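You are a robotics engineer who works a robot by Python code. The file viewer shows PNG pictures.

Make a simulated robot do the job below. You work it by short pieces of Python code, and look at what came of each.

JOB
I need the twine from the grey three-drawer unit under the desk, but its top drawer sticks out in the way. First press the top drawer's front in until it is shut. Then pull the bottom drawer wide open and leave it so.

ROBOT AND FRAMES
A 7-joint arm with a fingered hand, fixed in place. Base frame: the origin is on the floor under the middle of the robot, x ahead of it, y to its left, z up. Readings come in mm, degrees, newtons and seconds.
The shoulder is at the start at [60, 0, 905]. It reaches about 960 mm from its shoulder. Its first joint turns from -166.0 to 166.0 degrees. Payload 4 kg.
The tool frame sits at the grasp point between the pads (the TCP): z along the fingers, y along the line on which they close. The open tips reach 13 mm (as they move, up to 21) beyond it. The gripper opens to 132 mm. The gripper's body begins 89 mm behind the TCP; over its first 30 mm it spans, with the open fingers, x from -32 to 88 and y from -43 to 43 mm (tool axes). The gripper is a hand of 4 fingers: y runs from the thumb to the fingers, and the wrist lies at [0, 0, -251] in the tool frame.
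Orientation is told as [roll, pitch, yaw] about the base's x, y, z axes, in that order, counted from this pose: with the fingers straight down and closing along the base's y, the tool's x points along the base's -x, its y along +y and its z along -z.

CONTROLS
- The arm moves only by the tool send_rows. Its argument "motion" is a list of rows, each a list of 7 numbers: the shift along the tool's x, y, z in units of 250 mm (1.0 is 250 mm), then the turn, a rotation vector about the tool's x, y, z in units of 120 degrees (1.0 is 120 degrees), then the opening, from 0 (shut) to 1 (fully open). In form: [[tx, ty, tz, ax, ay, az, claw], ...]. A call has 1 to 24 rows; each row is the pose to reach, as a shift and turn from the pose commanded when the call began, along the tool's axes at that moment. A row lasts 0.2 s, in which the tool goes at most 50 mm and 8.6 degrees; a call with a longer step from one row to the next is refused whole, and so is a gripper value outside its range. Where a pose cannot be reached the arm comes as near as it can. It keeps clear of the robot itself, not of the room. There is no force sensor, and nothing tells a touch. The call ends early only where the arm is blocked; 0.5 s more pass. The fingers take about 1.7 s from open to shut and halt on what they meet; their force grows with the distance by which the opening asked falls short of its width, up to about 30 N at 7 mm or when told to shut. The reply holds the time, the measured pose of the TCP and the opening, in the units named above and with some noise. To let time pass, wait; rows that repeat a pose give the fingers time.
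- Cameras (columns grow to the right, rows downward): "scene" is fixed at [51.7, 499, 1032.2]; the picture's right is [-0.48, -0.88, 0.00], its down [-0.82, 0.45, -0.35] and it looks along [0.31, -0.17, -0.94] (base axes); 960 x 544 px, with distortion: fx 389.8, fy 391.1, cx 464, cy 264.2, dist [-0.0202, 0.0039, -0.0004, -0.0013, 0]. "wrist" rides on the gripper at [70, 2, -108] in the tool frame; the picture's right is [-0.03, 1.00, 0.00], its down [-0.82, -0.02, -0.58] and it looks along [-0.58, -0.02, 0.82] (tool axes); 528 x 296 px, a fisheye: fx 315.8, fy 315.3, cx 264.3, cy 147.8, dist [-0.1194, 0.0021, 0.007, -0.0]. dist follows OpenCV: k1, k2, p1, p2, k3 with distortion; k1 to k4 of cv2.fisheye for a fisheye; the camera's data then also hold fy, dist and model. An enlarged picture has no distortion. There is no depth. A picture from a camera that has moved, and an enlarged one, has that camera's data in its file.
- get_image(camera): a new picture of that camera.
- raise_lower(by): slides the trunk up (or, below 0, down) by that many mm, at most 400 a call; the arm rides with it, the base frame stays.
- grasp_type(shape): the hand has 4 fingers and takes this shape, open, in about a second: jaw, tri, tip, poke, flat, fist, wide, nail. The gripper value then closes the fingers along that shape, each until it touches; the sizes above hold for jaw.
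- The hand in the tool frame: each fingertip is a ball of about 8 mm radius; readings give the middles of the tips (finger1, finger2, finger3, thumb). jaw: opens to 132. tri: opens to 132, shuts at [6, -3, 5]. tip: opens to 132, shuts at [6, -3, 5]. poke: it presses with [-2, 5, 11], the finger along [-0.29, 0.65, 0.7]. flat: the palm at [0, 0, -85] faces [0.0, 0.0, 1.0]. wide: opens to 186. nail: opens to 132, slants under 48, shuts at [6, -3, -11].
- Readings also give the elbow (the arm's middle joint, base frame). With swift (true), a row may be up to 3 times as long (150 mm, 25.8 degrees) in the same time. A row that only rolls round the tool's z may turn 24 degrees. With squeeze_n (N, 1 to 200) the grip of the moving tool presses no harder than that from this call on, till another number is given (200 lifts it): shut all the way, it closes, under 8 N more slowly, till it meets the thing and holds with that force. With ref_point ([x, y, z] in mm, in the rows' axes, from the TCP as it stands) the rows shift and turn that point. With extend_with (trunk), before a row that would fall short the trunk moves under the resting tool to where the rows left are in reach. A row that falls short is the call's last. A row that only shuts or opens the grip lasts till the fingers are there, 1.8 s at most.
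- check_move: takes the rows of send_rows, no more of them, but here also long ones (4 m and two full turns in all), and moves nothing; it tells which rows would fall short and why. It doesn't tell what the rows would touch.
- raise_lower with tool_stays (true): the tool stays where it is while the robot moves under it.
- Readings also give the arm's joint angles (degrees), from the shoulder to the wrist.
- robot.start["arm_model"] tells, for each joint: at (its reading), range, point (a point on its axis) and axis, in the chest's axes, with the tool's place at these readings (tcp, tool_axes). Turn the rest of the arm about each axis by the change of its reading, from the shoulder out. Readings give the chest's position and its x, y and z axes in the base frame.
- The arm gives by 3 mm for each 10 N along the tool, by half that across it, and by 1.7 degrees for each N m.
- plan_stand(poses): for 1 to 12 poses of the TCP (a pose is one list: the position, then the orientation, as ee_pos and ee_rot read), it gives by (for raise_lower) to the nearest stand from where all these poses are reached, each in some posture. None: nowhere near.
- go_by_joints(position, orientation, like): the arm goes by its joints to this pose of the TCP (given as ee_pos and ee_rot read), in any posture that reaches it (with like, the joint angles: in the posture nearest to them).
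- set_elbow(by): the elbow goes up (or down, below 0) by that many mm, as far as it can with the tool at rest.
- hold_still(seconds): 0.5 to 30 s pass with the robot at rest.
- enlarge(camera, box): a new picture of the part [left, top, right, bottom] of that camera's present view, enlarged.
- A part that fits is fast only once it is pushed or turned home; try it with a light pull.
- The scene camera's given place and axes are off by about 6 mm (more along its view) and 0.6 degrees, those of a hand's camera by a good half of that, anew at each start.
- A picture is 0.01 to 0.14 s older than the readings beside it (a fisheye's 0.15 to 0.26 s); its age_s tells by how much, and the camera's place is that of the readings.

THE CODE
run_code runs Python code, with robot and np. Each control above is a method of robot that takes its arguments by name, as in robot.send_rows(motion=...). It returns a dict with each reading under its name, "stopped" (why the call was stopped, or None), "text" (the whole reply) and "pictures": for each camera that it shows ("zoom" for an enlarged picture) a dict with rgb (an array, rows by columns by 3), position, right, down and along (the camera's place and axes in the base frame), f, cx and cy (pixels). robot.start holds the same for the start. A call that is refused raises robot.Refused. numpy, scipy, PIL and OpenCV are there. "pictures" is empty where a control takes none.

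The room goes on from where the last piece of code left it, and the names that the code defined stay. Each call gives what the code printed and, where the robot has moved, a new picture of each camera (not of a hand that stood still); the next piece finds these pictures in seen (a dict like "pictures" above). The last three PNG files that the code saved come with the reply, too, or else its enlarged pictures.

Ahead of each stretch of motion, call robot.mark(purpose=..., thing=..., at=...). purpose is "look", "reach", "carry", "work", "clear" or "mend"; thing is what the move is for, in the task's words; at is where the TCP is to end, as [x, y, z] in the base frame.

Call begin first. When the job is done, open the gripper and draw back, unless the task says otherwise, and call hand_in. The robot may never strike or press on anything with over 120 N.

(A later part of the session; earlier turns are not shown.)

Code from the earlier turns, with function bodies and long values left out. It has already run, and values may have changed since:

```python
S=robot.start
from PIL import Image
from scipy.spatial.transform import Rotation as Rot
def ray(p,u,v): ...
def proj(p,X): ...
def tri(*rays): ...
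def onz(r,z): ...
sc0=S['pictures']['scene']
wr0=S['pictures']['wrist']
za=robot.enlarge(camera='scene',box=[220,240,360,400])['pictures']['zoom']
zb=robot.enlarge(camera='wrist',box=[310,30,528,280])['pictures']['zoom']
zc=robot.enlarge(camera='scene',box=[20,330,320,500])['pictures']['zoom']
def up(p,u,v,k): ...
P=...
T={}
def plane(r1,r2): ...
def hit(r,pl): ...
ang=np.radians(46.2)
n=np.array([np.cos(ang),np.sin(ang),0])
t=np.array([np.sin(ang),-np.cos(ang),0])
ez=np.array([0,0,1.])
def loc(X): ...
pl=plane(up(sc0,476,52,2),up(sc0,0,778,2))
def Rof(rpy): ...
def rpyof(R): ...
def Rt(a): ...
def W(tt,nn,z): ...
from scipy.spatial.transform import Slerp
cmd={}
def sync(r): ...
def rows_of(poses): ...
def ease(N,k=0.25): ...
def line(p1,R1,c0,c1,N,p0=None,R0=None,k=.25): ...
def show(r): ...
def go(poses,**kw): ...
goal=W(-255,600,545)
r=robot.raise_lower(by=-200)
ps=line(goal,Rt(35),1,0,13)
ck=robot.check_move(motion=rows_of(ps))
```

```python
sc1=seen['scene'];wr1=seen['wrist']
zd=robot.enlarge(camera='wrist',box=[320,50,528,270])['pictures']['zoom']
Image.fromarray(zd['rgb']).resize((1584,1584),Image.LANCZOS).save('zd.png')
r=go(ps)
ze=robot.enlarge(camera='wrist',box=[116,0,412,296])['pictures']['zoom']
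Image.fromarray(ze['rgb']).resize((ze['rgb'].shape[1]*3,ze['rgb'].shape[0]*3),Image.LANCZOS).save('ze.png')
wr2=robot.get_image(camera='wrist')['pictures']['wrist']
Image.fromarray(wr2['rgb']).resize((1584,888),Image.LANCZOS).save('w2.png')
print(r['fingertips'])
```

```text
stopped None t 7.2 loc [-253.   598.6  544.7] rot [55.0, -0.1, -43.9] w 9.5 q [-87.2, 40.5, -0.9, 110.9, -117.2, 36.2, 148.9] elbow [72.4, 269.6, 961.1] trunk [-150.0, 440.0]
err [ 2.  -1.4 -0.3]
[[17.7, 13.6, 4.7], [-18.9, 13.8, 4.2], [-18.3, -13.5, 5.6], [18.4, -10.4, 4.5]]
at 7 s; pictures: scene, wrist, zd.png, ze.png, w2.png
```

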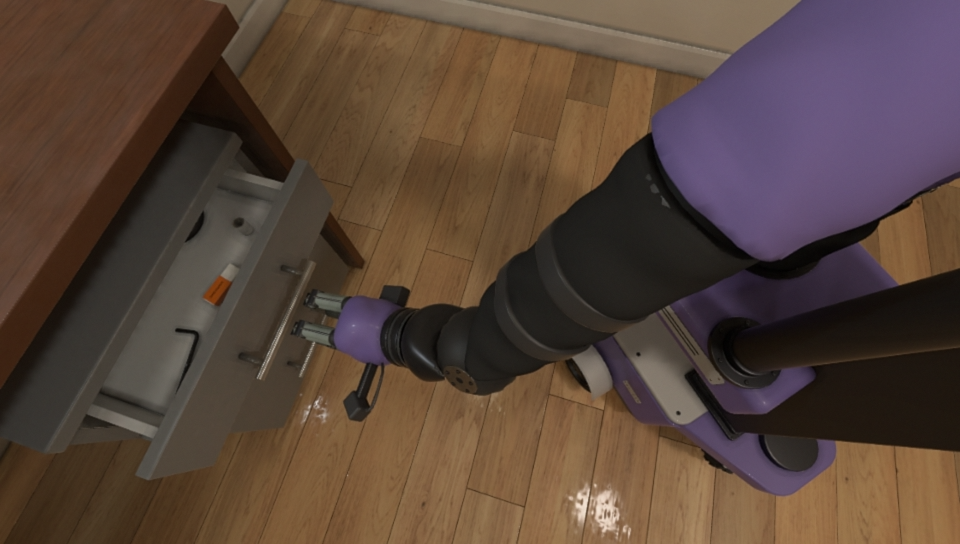

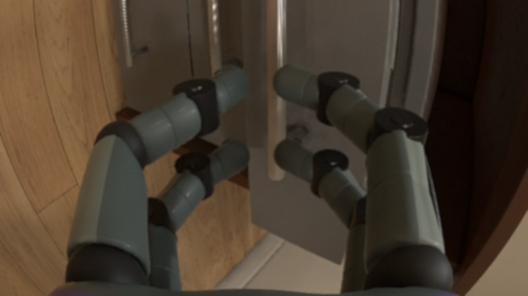

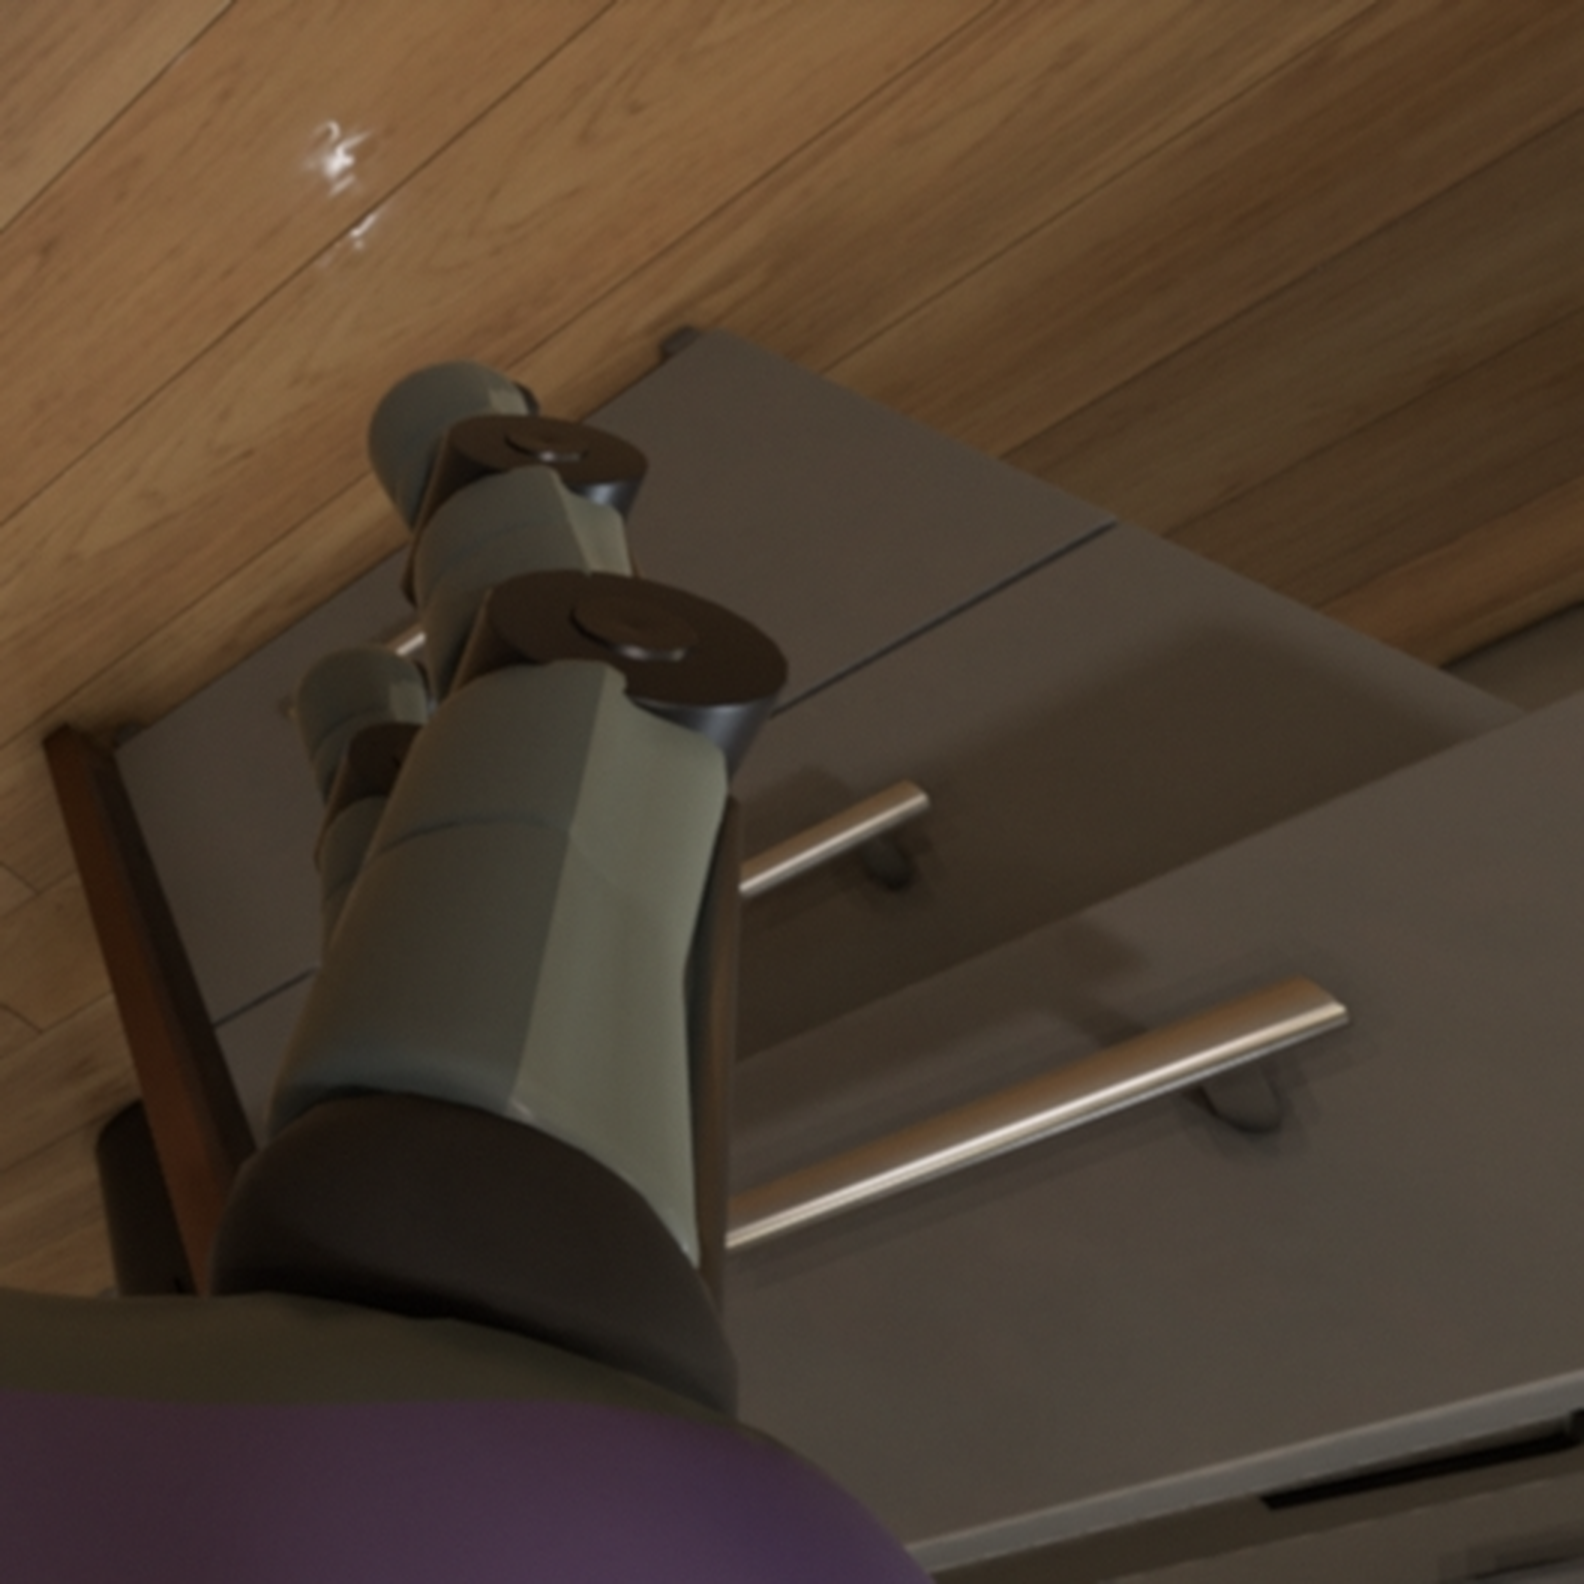

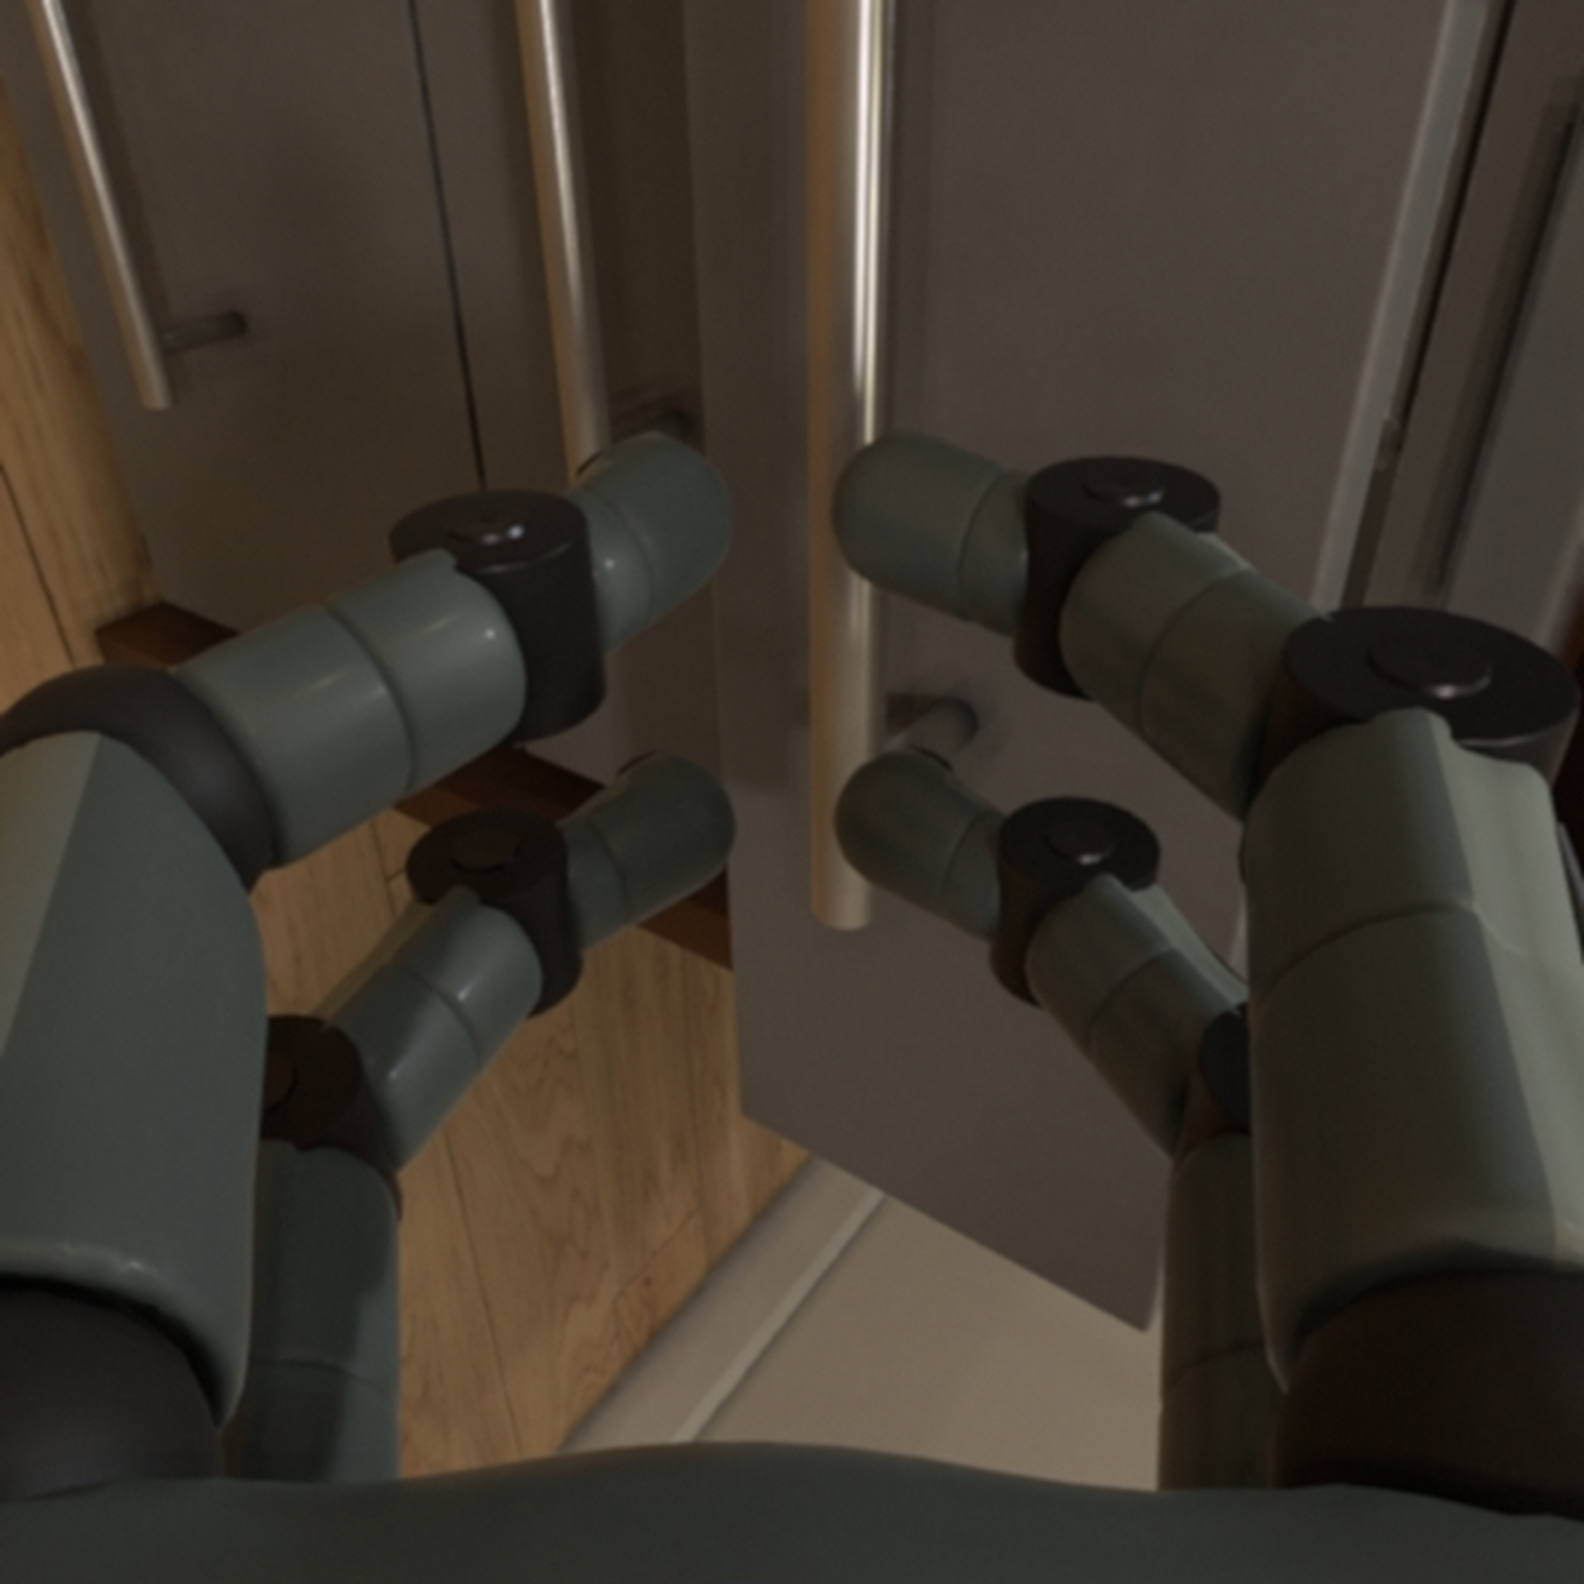

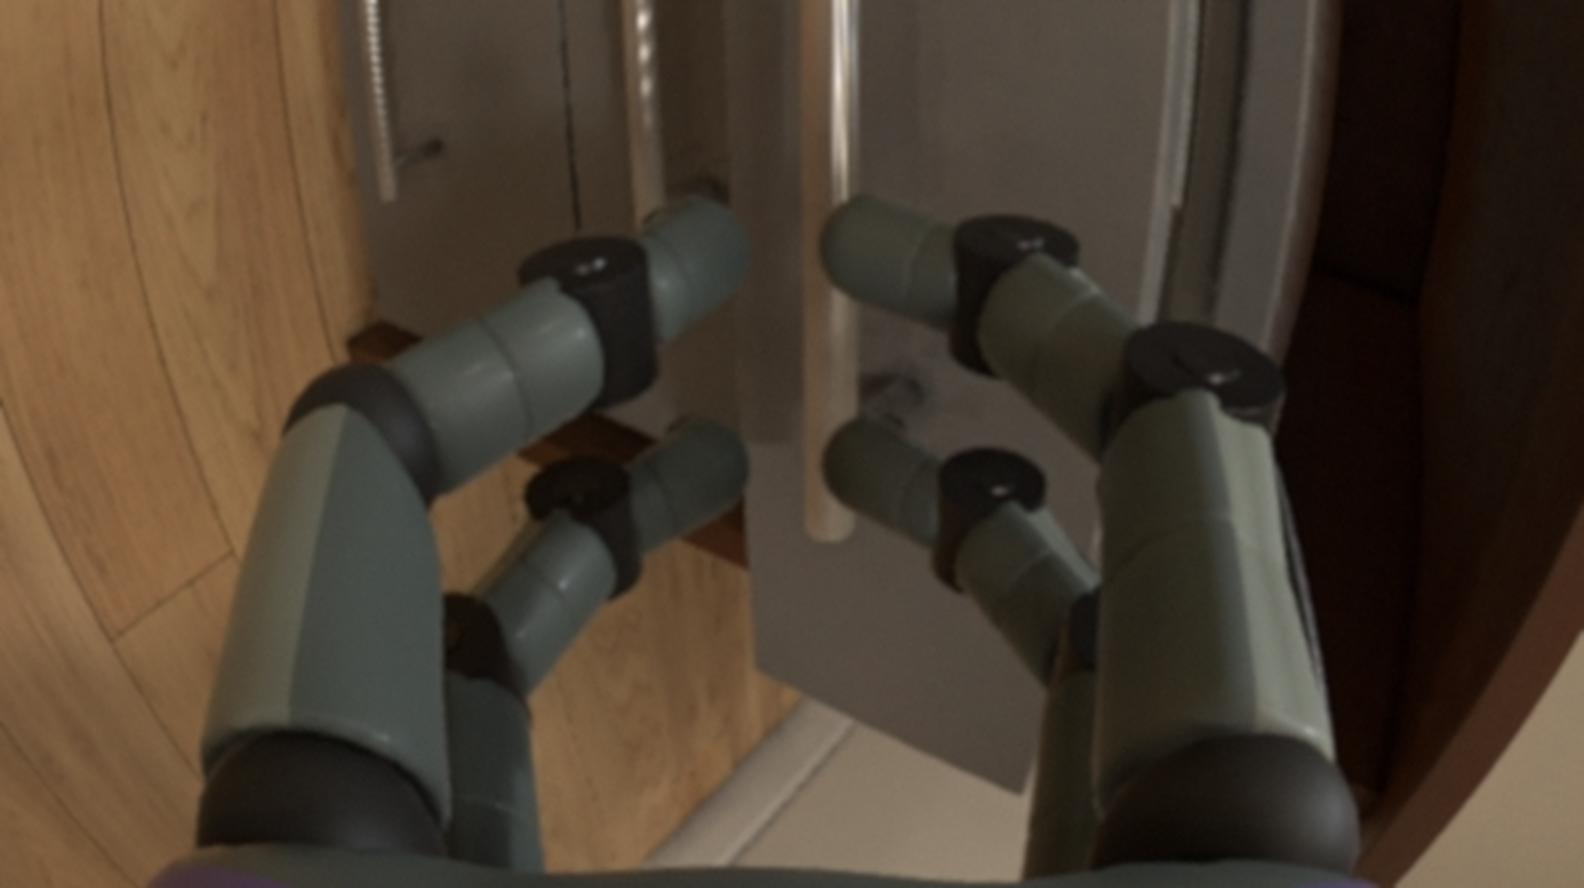

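```python
from scipy.optimize import least_squares
def px(u,v,k): return ((u+.5)/k-.5,(v+.5)/k-.5)
OBS=[]
def ob(name,p,cam,u,v,k=1,s=1.0): OBS.append((name,p,cam,px(u,v,k),s))
ob('tf_near_top',zc,0,415,475);ob('tf_near_top',zb,1,1298,510,3)
ob('tf_near_bot',zc,0,624,427);ob('tf_near_bot',zb,1,977,394,3)
ob('tf_far_top',sc0,0,612,321,2);ob('tf_far_top',zb,1,191,1108,3);ob('tf_far_top',ze,1,1146,1331,3)
ob('tf_far_bot',sc0,0,666,402,2);ob('tf_far_bot',zb,1,139,931,3);ob('tf_far_bot',ze,1,745,1113,3)
ob('bf_near_bot',zc,0,845,305);ob('bf_near_bot',zb,1,533,316,3);ob('bf_near_bot',zd,1,703,332,3)
ob('cab_top_near',zc,0,84,394);ob('cab_top_near',zb,1,1449,745,3)
ob('th_near',za,0,378,469);ob('th_near',zb,1,712,606,3);ob('th_near',zd,1,1325,1000,3)
ob('th_far',za,0,558,76);ob('th_far',zb,1,328,838,3);ob('th_far',ze,1,842,912,3)
ob('bh_far',za,0,618,220);ob('bh_far',zb,1,234,600,3);ob('bh_far',ze,1,159,403,3);ob('bh_far',zd,1,287,708,3)
ob('bh_far_post',za,0,559,232);ob('bh_far_post',zb,1,280,610,3);ob('bh_far_post',ze,1,236,323,3)
ob('seam_near',zb,1,752,418,3);ob('seam_near',zd,1,1116,522,3)
ob('leg',za,0,735,73);ob('leg',zb,1,58,652,3);ob('leg',zd,1,42,742,3);ob('leg',ze,1,96,630,3)
def corr(p,e):
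    q=dict(p);C=np.stack([p['right'],p['down'],p['along']],1)
    U,_,Vt=np.linalg.svd(C);C=U@Vt
    C2=C@Rot.from_rotvec(e[3:],degrees=True).as_matrix()
    q['position']=p['position']+C@e[:3];q['right'],q['down'],q['along']=C2.T;return q
def BA(extra=None):
    names=sorted({o[0] for o in OBS})
    X0=[tri(*[ray(o[1],*o[3]) for o in OBS if o[0]==k])[0] for k in names]
    def f(x):
        E=x[:12].reshape(2,6);X=dict(zip(names,x[12:].reshape(-1,3)))
        res=[E[0]/[4,4,7,.4,.4,.4],E[1]/[2.5,2.5,4,.25,.25,.25]]
        for k,p,c,uv,s in OBS: res.append((proj(corr(p,E[c]),X[k])[0]-uv)/p['f']/0.003/s)
        res.append([X['leg'][2]/2,(X['tf_near_top'][2]-X['tf_far_top'][2]),(X['tf_near_bot'][2]-X['tf_far_bot'][2]),(X['th_near'][2]-X['th_far'][2])])
        if extra: res.append(extra(X))
        return np.concatenate(res)
    s=least_squares(f,np.concatenate([np.zeros(12),np.ravel(X0)]),loss='soft_l1')
    E=s.x[:12].reshape(2,6);X=dict(zip(names,s.x[12:].reshape(-1,3)))
    print('cost',s.cost);print(np.round(E,2).tolist())
    for k in names: print(k,loc(X[k]),[round(float(np.linalg.norm(proj(corr(o[1],E[o[2]]),X[k])[0]-o[3])/o[1]['f']*1000),1) for o in OBS if o[0]==k])
    return E,X
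E,X=BA()
```

```text
cost 19.827577771176273
[[5.38, 1.01, 2.28, 0.05, -0.28, 0.31], [-1.12, 1.86, -2.67, 0.06, 0.04, -0.15]]
bf_near_bot [-457.7  802.8   28.9] [2.7, 0.9, 0.7]
bh_far [-167.   760.4  141.7] [1.9, 4.7, 2.7, 5.3]
bh_far_post [-189.3  790.2  155.7] [1.5, 2.8, 2.3]
cab_top_near [-460.8  794.   598.9] [0.2, 0.2]
leg [ -6.1 771.9  -0.2] [3.1, 6.3, 4.4, 28.2]
seam_near [-457.7  793.2  278.8] [1.7, 1.2]
tf_far_bot [-48.8 691.3 456.1] [0.5, 0.3, 0.2]
tf_far_top [-49.  691.3 570. ] [2.9, 0.7, 1.3]
tf_near_bot [-463.1  697.2  456.1] [0.4, 0.3]
tf_near_top [-463.6  697.2  569.9] [1.1, 1.0]
th_far [-173.7  652.6  512.6] [1.9, 1.7, 0.4]
th_near [-340.3  657.4  512.6] [1.1, 1.7, 0.6]
at 7 s; pictures: none, as the robot has not moved
```

```python
OBS=[o for o in OBS if not(o[0]=='leg' and o[1] is ze)]
def extra(X):
    d=X['tf_far_top']-X['tf_near_top']+X['tf_far_bot']-X['tf_near_bot'];d[2]=0;tt=d/np.linalg.norm(d);nn=np.cross(ez,tt)
    N=lambda k:X[k]@nn;Tt=lambda k:X[k]@tt
    return np.array([N('tf_far_top')-N('tf_far_bot'),N('tf_near_top')-N('tf_near_bot'),N('th_far')-N('th_near'),
      Tt('tf_near_top')-Tt('tf_near_bot'),Tt('tf_far_top')-Tt('tf_far_bot'),Tt('tf_near_bot')-Tt('bf_near_bot'),Tt('seam_near')-Tt('bf_near_bot'),
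      N('seam_near')-N('bf_near_bot'),(N('bh_far_post')-N('bf_near_bot'))/2,(X['bh_far'][2]-X['bh_far_post'][2])/2,Tt('bh_far')-Tt('th_far'),
      (N('bf_near_bot')-N('bh_far'))-(N('tf_far_bot')-N('th_far'))])
E,X=BA(extra)
d=X['tf_far_top']-X['tf_near_top'];print('normal',np.degrees(np.arctan2(d[1],d[0]))+90)
# fingertip check in the wrist picture
Rm=Rof(r['ee_rot']);pm=np.array(r['ee_pos'])
tips=np.array([pm+Rm@np.array(f) for f in r['fingertips']])
print((proj(ze,tips)+.5)*3,(proj(corr(ze,E[1]),tips)+.5)*3)
zf=robot.enlarge(camera='scene',box=[230,250,390,410])['pictures']['zoom']
print(proj(zf,tips),proj(corr(zf,E[0]),tips))
```

```text
cost 12.315186703627187
[[4.73, -0.42, 2.5, -0.04, -0.24, 0.58], [-0.38, 2.92, -2.5, 0.18, -0.13, 0.09]]
bf_near_bot [-459.   806.4   23.4] [0.7, 3.7, 5.0]
bh_far [-167.7  760.7  141.1] [0.8, 2.9, 2.1, 5.6]
bh_far_post [-186.   799.8  140.9] [3.2, 2.4, 1.8]
cab_top_near [-459.1  797.7  597.9] [0.1, 0.1]
leg [ -1.4 773.2   0.1] [2.2, 3.1, 0.8]
seam_near [-459.4  806.1  269.5] [4.3, 2.7]
tf_far_bot [-47.1 691.4 454.9] [1.5, 0.4, 0.8]
tf_far_top [-47.1 691.4 569.3] [3.7, 0.4, 0.8]
tf_near_bot [-461.9  700.6  454.9] [0.4, 0.9]
tf_near_top [-462.2  700.6  569.2] [0.5, 1.6]
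th_far [-170.7  654.8  511.3] [3.6, 2.8, 0.6]
th_near [-338.7  659.   512.2] [0.3, 1.7, 0.9]
normal 44.93219211444981
[[944.  542.9]
 [932.6 855.1]
 [683.5 847.9]
 [687.2 542.8]] [[947.5 521.3]
 [936.8 831.7]
 [691.8 825.2]
 [695.9 521.6]]
[[463.6 267.8]
 [503.1 173.6]
 [558.4 199.9]
 [517.  289.1]] [[456.7 274.4]
 [495.6 179.6]
 [551.9 205.3]
 [510.9 295.2]]
at 7 s; pictures: 022_zoom.png
```

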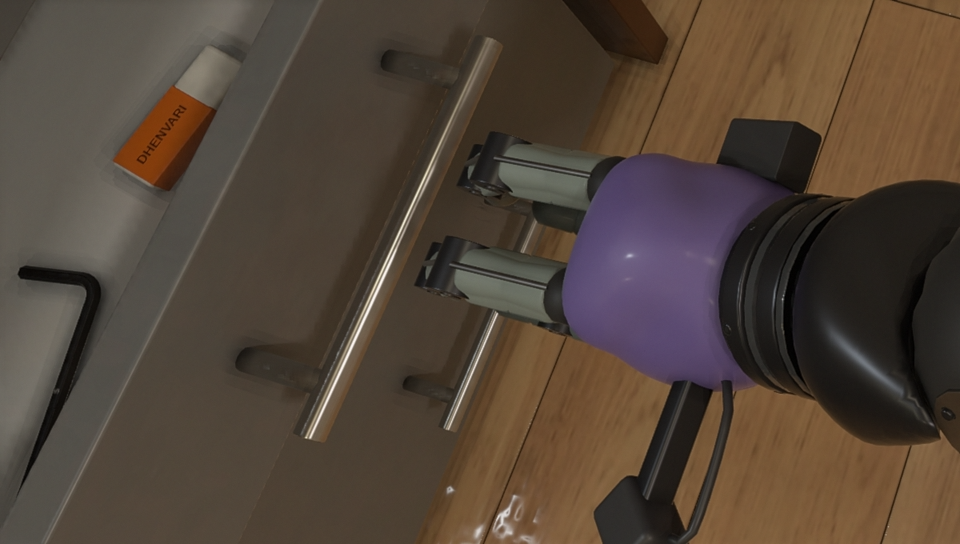

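```python
R0_=Rof(S['ee_rot']);p0_=np.array(S['ee_pos'])
tip0=[p0_+R0_@np.array(f) for f in ([18,74,5],[-18,74,5],[-18,-74,5],[18,-74,5])]
FIX=[(tip0[0],zb,1,px(466,495,3),3),(tip0[1],zb,1,px(385,750,3),3),(tip0[2],wr0,1,px(363,468,3),3),(tip0[3],wr0,1,px(312,277,3),3),
     (pm+Rm@np.array([18,0,5]),ze,1,px(783,509,3),3),(pm+Rm@np.array([-18,0,5]),ze,1,px(783,815,3),3)]
def BA(extra=None):
    names=sorted({o[0] for o in OBS})
    X0=[tri(*[ray(o[1],*o[3]) for o in OBS if o[0]==k])[0] for k in names]
    def f(x):
        E=x[:12].reshape(2,6);X=dict(zip(names,x[12:].reshape(-1,3)))
        res=[E[0]/[4,4,7,.4,.4,.4],E[1]/[2.5,2.5,4,.25,.25,.25]]
        for k,p,c,uv,s in OBS: res.append((proj(corr(p,E[c]),X[k])[0]-uv)/p['f']/0.003/s)
        for Y,p,c,uv,s in FIX: res.append((proj(corr(p,E[c]),Y)[0]-uv)/p['f']/0.003/s)
        res.append([X['leg'][2]/2,(X['tf_near_top'][2]-X['tf_far_top'][2]),(X['tf_near_bot'][2]-X['tf_far_bot'][2]),(X['th_near'][2]-X['th_far'][2])])
        if extra: res.append(extra(X))
        return np.concatenate(res)
    s=least_squares(f,np.concatenate([np.zeros(12),np.ravel(X0)]),loss='soft_l1')
    E=s.x[:12].reshape(2,6);X=dict(zip(names,s.x[12:].reshape(-1,3)))
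    print('cost',s.cost);print(np.round(E,2).tolist())
    for k in names: print(k,loc(X[k]),[round(float(np.linalg.norm(proj(corr(o[1],E[o[2]]),X[k])[0]-o[3])/o[1]['f']*1000),1) for o in OBS if o[0]==k])
    print([np.round((proj(corr(p,E[c]),Y)[0]-uv)/p['f']*1000,1).tolist() for Y,p,c,uv,s in FIX])
    d=X['tf_far_top']-X['tf_near_top'];print('normal',np.degrees(np.arctan2(d[1],d[0]))+90)
    return E,X
ang=np.radians(45.2);n=np.array([np.cos(ang),np.sin(ang),0]);t=np.array([np.sin(ang),-np.cos(ang),0])
E,X=BA(extra)
print(loc(cmd['p']))
# finger joints, from the wrist picture, on the planes x=+18 (near) and x=-18 (far) of the tool
zq=corr(ze,E[1])
for nm,u,v,x in (('tip',905,508,18),('DIP',1123,490,27),('PIP',1430,670,28),('DIPfar',1080,845,-9),('lowDIP',488,525,27)):
    o,d=up(zq,u,v,3);o=Rm.T@(o-pm);d=Rm.T@d;print(nm,o+d*(x-o[0])/d[0])
```

```text
cost 17.753588842707714
[[4.33, -0.26, 0.78, -0.09, -0.12, 0.56], [2.82, 5.96, -6.04, 0.43, -0.4, -0.06]]
bf_near_bot [-473.1  794.6   27.4] [1.3, 2.9, 4.4]
bh_far [-182.4  754.1  144.3] [0.9, 2.8, 1.6, 4.5]
bh_far_post [-201.6  792.7  144. ] [2.7, 2.3, 1.7]
cab_top_near [-472.8  786.4  601.2] [0.1, 0.1]
leg [-15.7 771.3   0.2] [2.5, 2.3, 0.6]
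seam_near [-473.5  794.2  273.4] [4.1, 2.3]
tf_far_bot [-61.9 687.3 459.6] [1.4, 0.3, 0.4]
tf_far_top [-62.  687.4 573.4] [3.4, 1.0, 1.3]
tf_near_bot [-474.   689.4  459.6] [0.7, 0.9]
tf_near_top [-474.2  689.5  573.3] [0.8, 1.0]
th_far [-183.5  648.9  515.9] [4.3, 3.0, 1.5]
th_near [-350.7  650.3  516.4] [0.2, 3.6, 0.6]
[[2.9, 9.1], [5.3, 0.3], [0.0, 8.7], [-2.3, 16.1], [-3.3, -4.7], [5.0, -10.2]]
normal 44.91211126784624
[-265.4  595.5  545. ]
tip [18.  12.3  3. ]
DIP [ 27.   28.6 -16. ]
PIP [ 28.   40.6 -47.8]
DIPfar [ -9.   28.5 -16. ]
lowDIP [ 27.  -22.4 -20. ]
at 7 s; pictures: none, as the robot has not moved
```

```python
def bez(Ps,N,k=.25):
    Ps=np.array(Ps,float);u=np.linspace(0,1,400)
    from math import comb
    m=len(Ps)-1
    C=sum(comb(m,i)*((1-u)**(m-i)*u**i)[:,None]*Ps[i] for i in range(m+1))
    L=np.r_[0,np.cumsum(np.linalg.norm(np.diff(C,axis=0),axis=1))];s=ease(N,k)*L[-1]
    return np.stack([np.interp(s,L,C[:,j]) for j in range(3)],1)
Rp=Rt(35)
pts=bez([cmd['p'],W(-150,597,520),W(-122,600,510),W(-122,660,510)],8)
ps1=[(p,Rp,0.) for p in pts]
ns=[665,670,676,684,694,706,718,730,741,750,757,763,768,772,774]
ps2=[(W(-122,x,510),Rp,0.) for x in ns]
print(np.array([loc(p) for p in pts]))
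ck=robot.check_move(motion=rows_of(ps1+ps2));print(ck['text'])
if 'every row' in ck['text']:
    robot.mark(purpose='reach',thing="top drawer's front",at=[float(x) for x in pts[-1]])
    r=go(ps1);print(r['fingertips'])
    zg=robot.enlarge(camera='wrist',box=[116,0,412,296])['pictures']['zoom']
    Image.fromarray(zg['rgb']).resize((1056,1056),Image.LANCZOS).save('zg.png')
    zh=robot.enlarge(camera='scene',box=[200,140,400,320])['pictures']['zoom']
    Image.fromarray(zh['rgb']).save('zh.png')
```

```text
[[-254.4  595.6  542.6]
 [-229.7  596.1  537.1]
 [-202.3  597.2  530.9]
 [-175.   599.8  524.4]
 [-148.6  606.5  517.7]
 [-128.4  624.4  512. ]
 [-122.4  648.8  510.1]
 [-122.   660.   510. ]]
every row is in reach
fingertips at the last pose, as now bent (base frame): [[455.0, 654.0, 515.0], [480.0, 629.0, 515.0], [471.0, 620.0, 497.0], [446.0, 646.0, 499.0]]
stopped None t 9.5 loc [-120.2  657.8  508.2] rot [54.9, -0.2, -44.9] w 0.0 q [-52.0, 45.6, 18.8, 114.4, -142.4, 42.2, 150.6] elbow [229.2, 234.0, 941.6] trunk [-150.0, 440.0]
err [ 1.8 -2.2 -1.8]
[[18.7, 5.8, 4.7], [-17.5, 4.5, 3.9], [-18.4, -4.3, 4.1], [18.7, -2.8, 4.1]]
at 10 s; pictures: scene, wrist, zg.png, zh.png
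```

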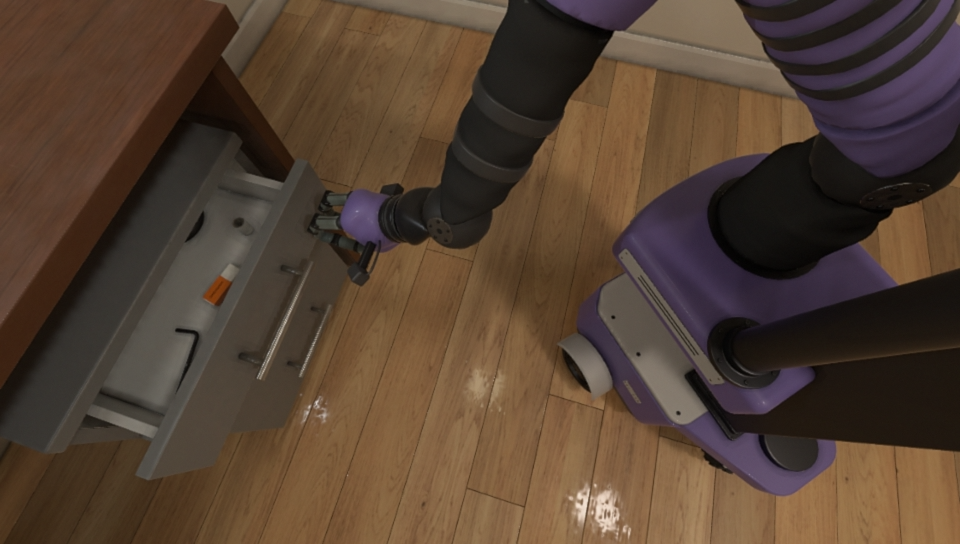

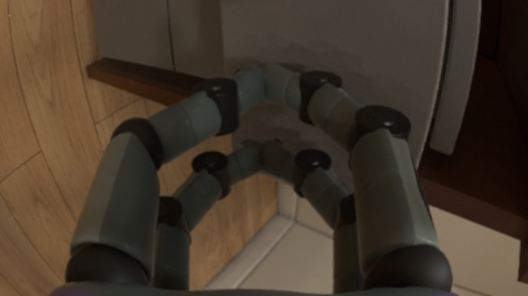

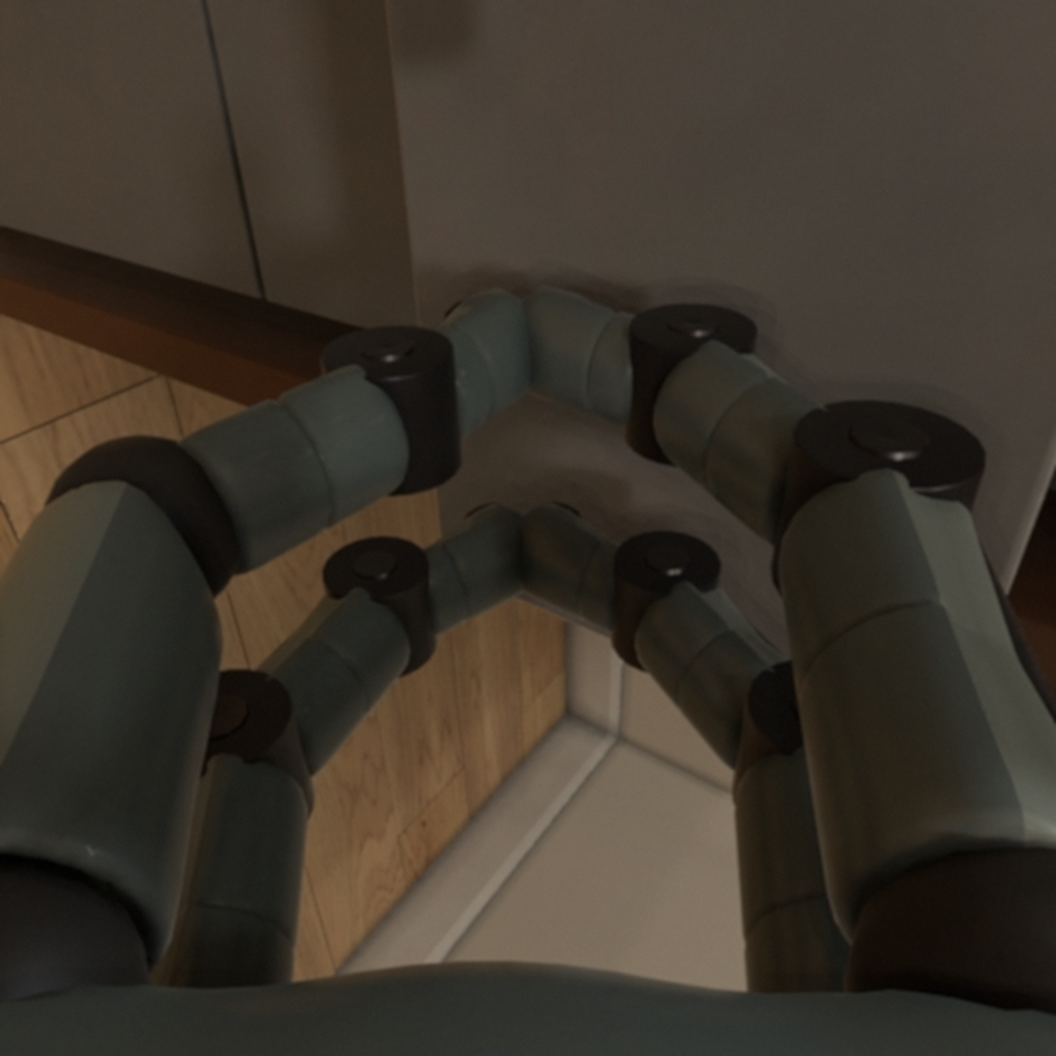

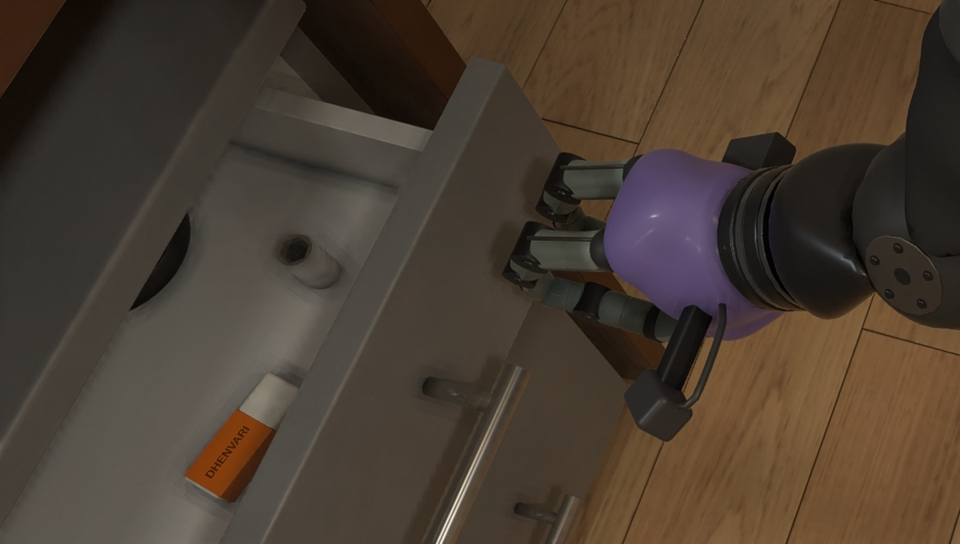

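```python
ns=[664,668,672,676,681,688,696,705,715,725,735,744,752,759,765,770,774,777]
ps2=[(W(-122,x,510),Rp,0.) for x in ns]
robot.mark(purpose='work',thing="top drawer's front",at=[float(x) for x in ps2[-1][0]])
r=go(ps2);print(r['fingertips'])
zi=robot.enlarge(camera='scene',box=[20,330,320,500])['pictures']['zoom'];Image.fromarray(zi['rgb']).save('zi.png')
zj=robot.enlarge(camera='scene',box=[150,100,350,280])['pictures']['zoom'];Image.fromarray(zj['rgb']).save('zj.png')
wr3=robot.get_image(camera='wrist')['pictures']['wrist']
Image.fromarray(wr3['rgb']).resize((1584,888),Image.LANCZOS).save('w3.png')
```

```text
stopped None t 13.4 loc [-120.7  774.6  507.3] rot [54.9, -0.1, -44.9] w 0.0 q [-54.2, 54.8, 12.5, 88.4, -132.8, 26.6, 136.9] elbow [242.2, 268.8, 886.0] trunk [-150.0, 440.0]
err [ 1.3 -2.4 -2.7]
[[18.1, 5.0, 5.8], [-17.5, 4.5, 3.9], [-18.4, -4.3, 4.1], [18.7, -2.8, 4.1]]
at 13 s; pictures: scene, wrist, zi.png, zj.png, w3.png
```

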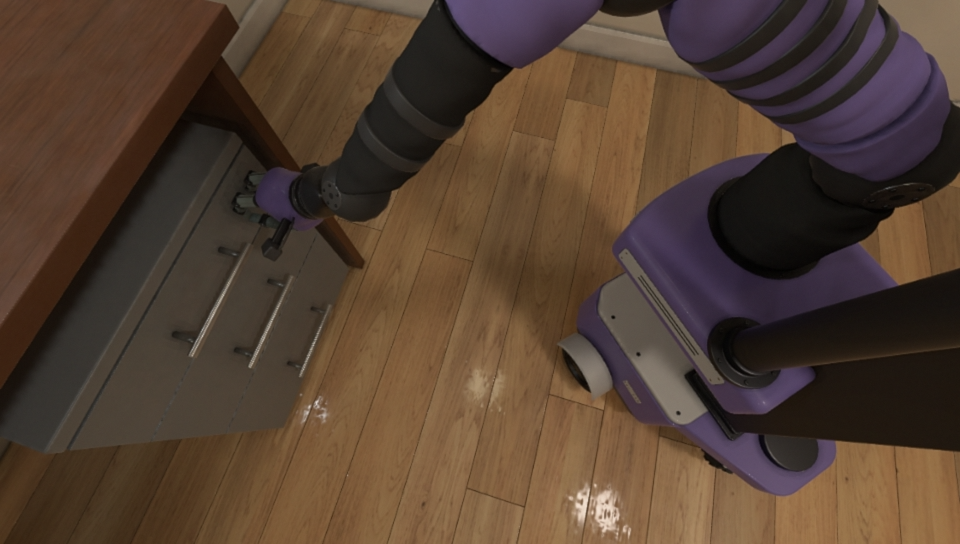

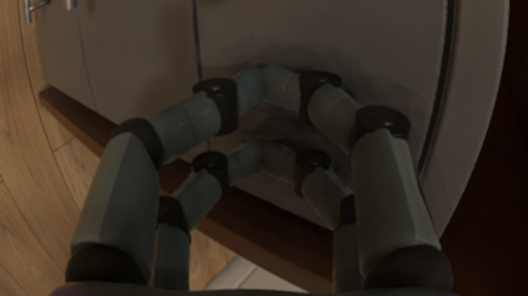

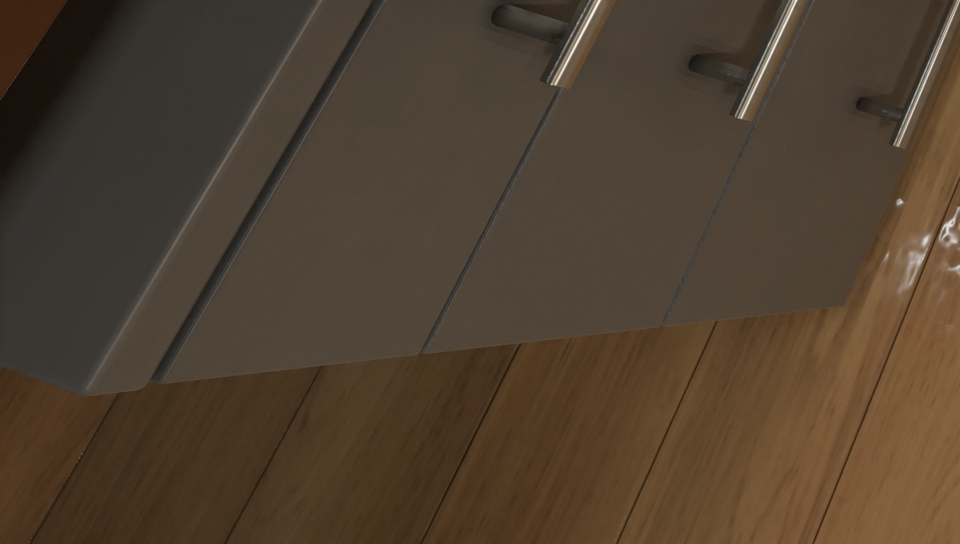

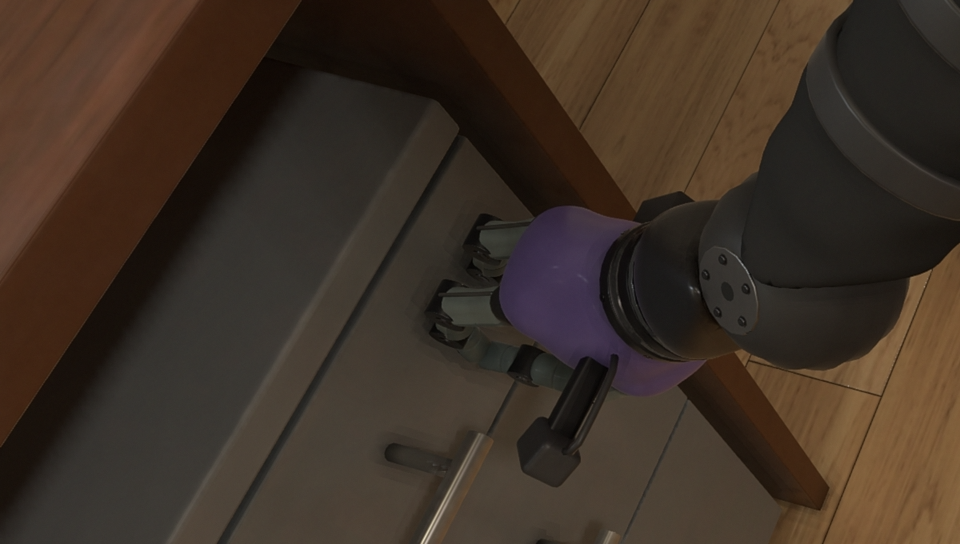

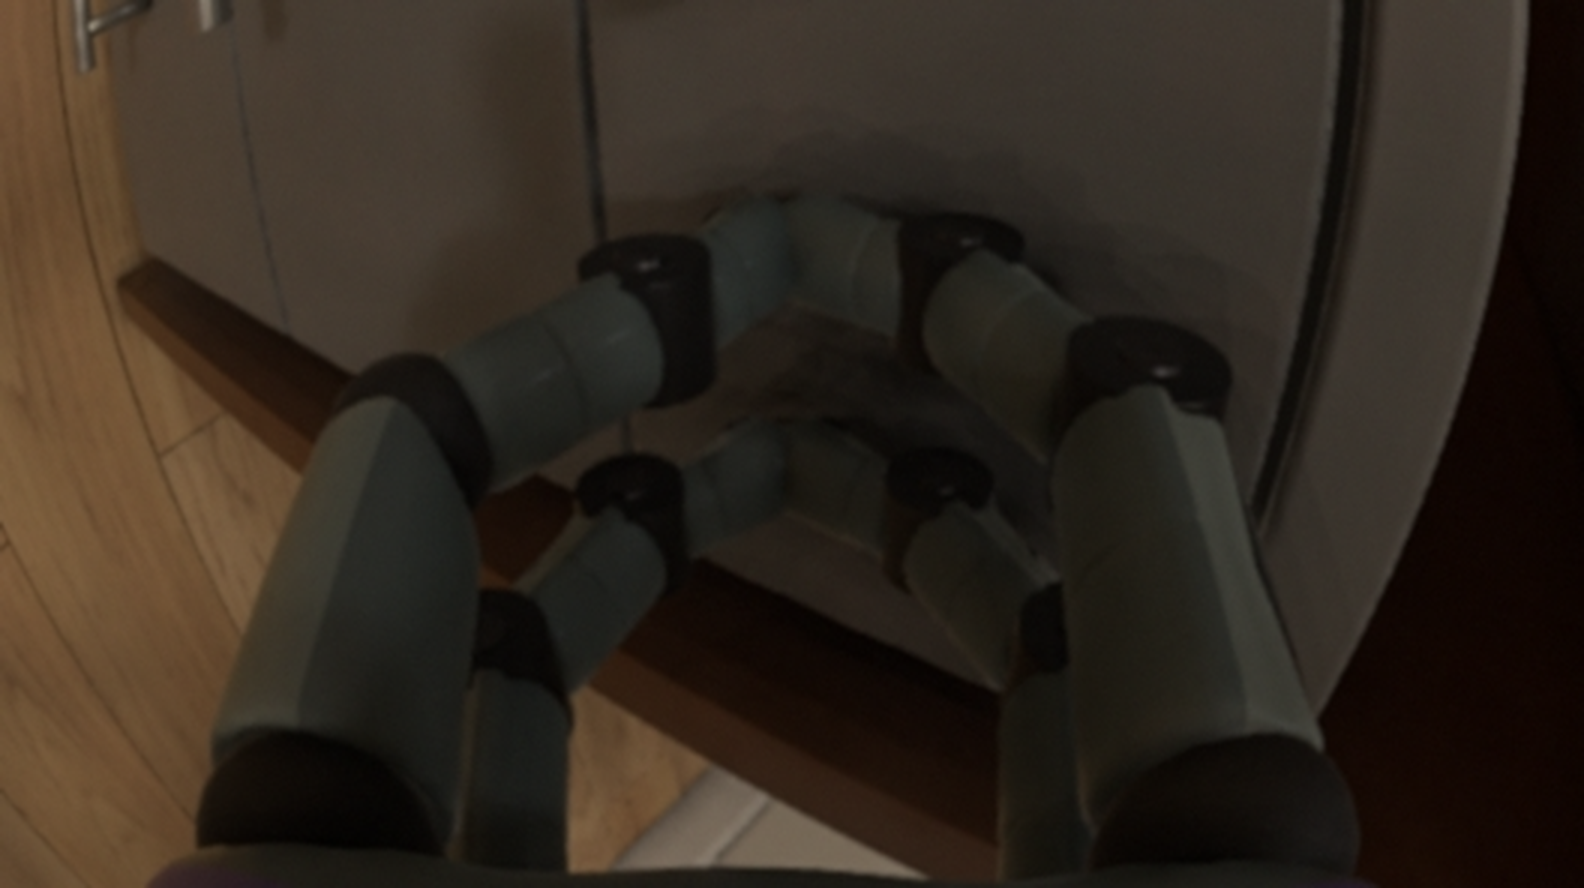

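```python
zk=robot.enlarge(camera='scene',box=[40,400,200,480])['pictures']['zoom'];Image.fromarray(zk['rgb']).save('zk.png')
zl=robot.enlarge(camera='scene',box=[160,230,360,390])['pictures']['zoom'];Image.fromarray(zl['rgb']).resize((1920,1088),Image.LANCZOS).save('zl.png')
zm=robot.enlarge(camera='wrist',box=[0,0,130,130])['pictures']['zoom'];Image.fromarray(zm['rgb']).resize((1056,1056),Image.LANCZOS).save('zm.png')
print(zm['rgb'].shape,zm['f'],zm['along'])
```

```text
(528, 528, 3) 420.4 [ 0.9  0.1 -0.5]
at 13 s; pictures: zk.png, zl.png, zm.png
```

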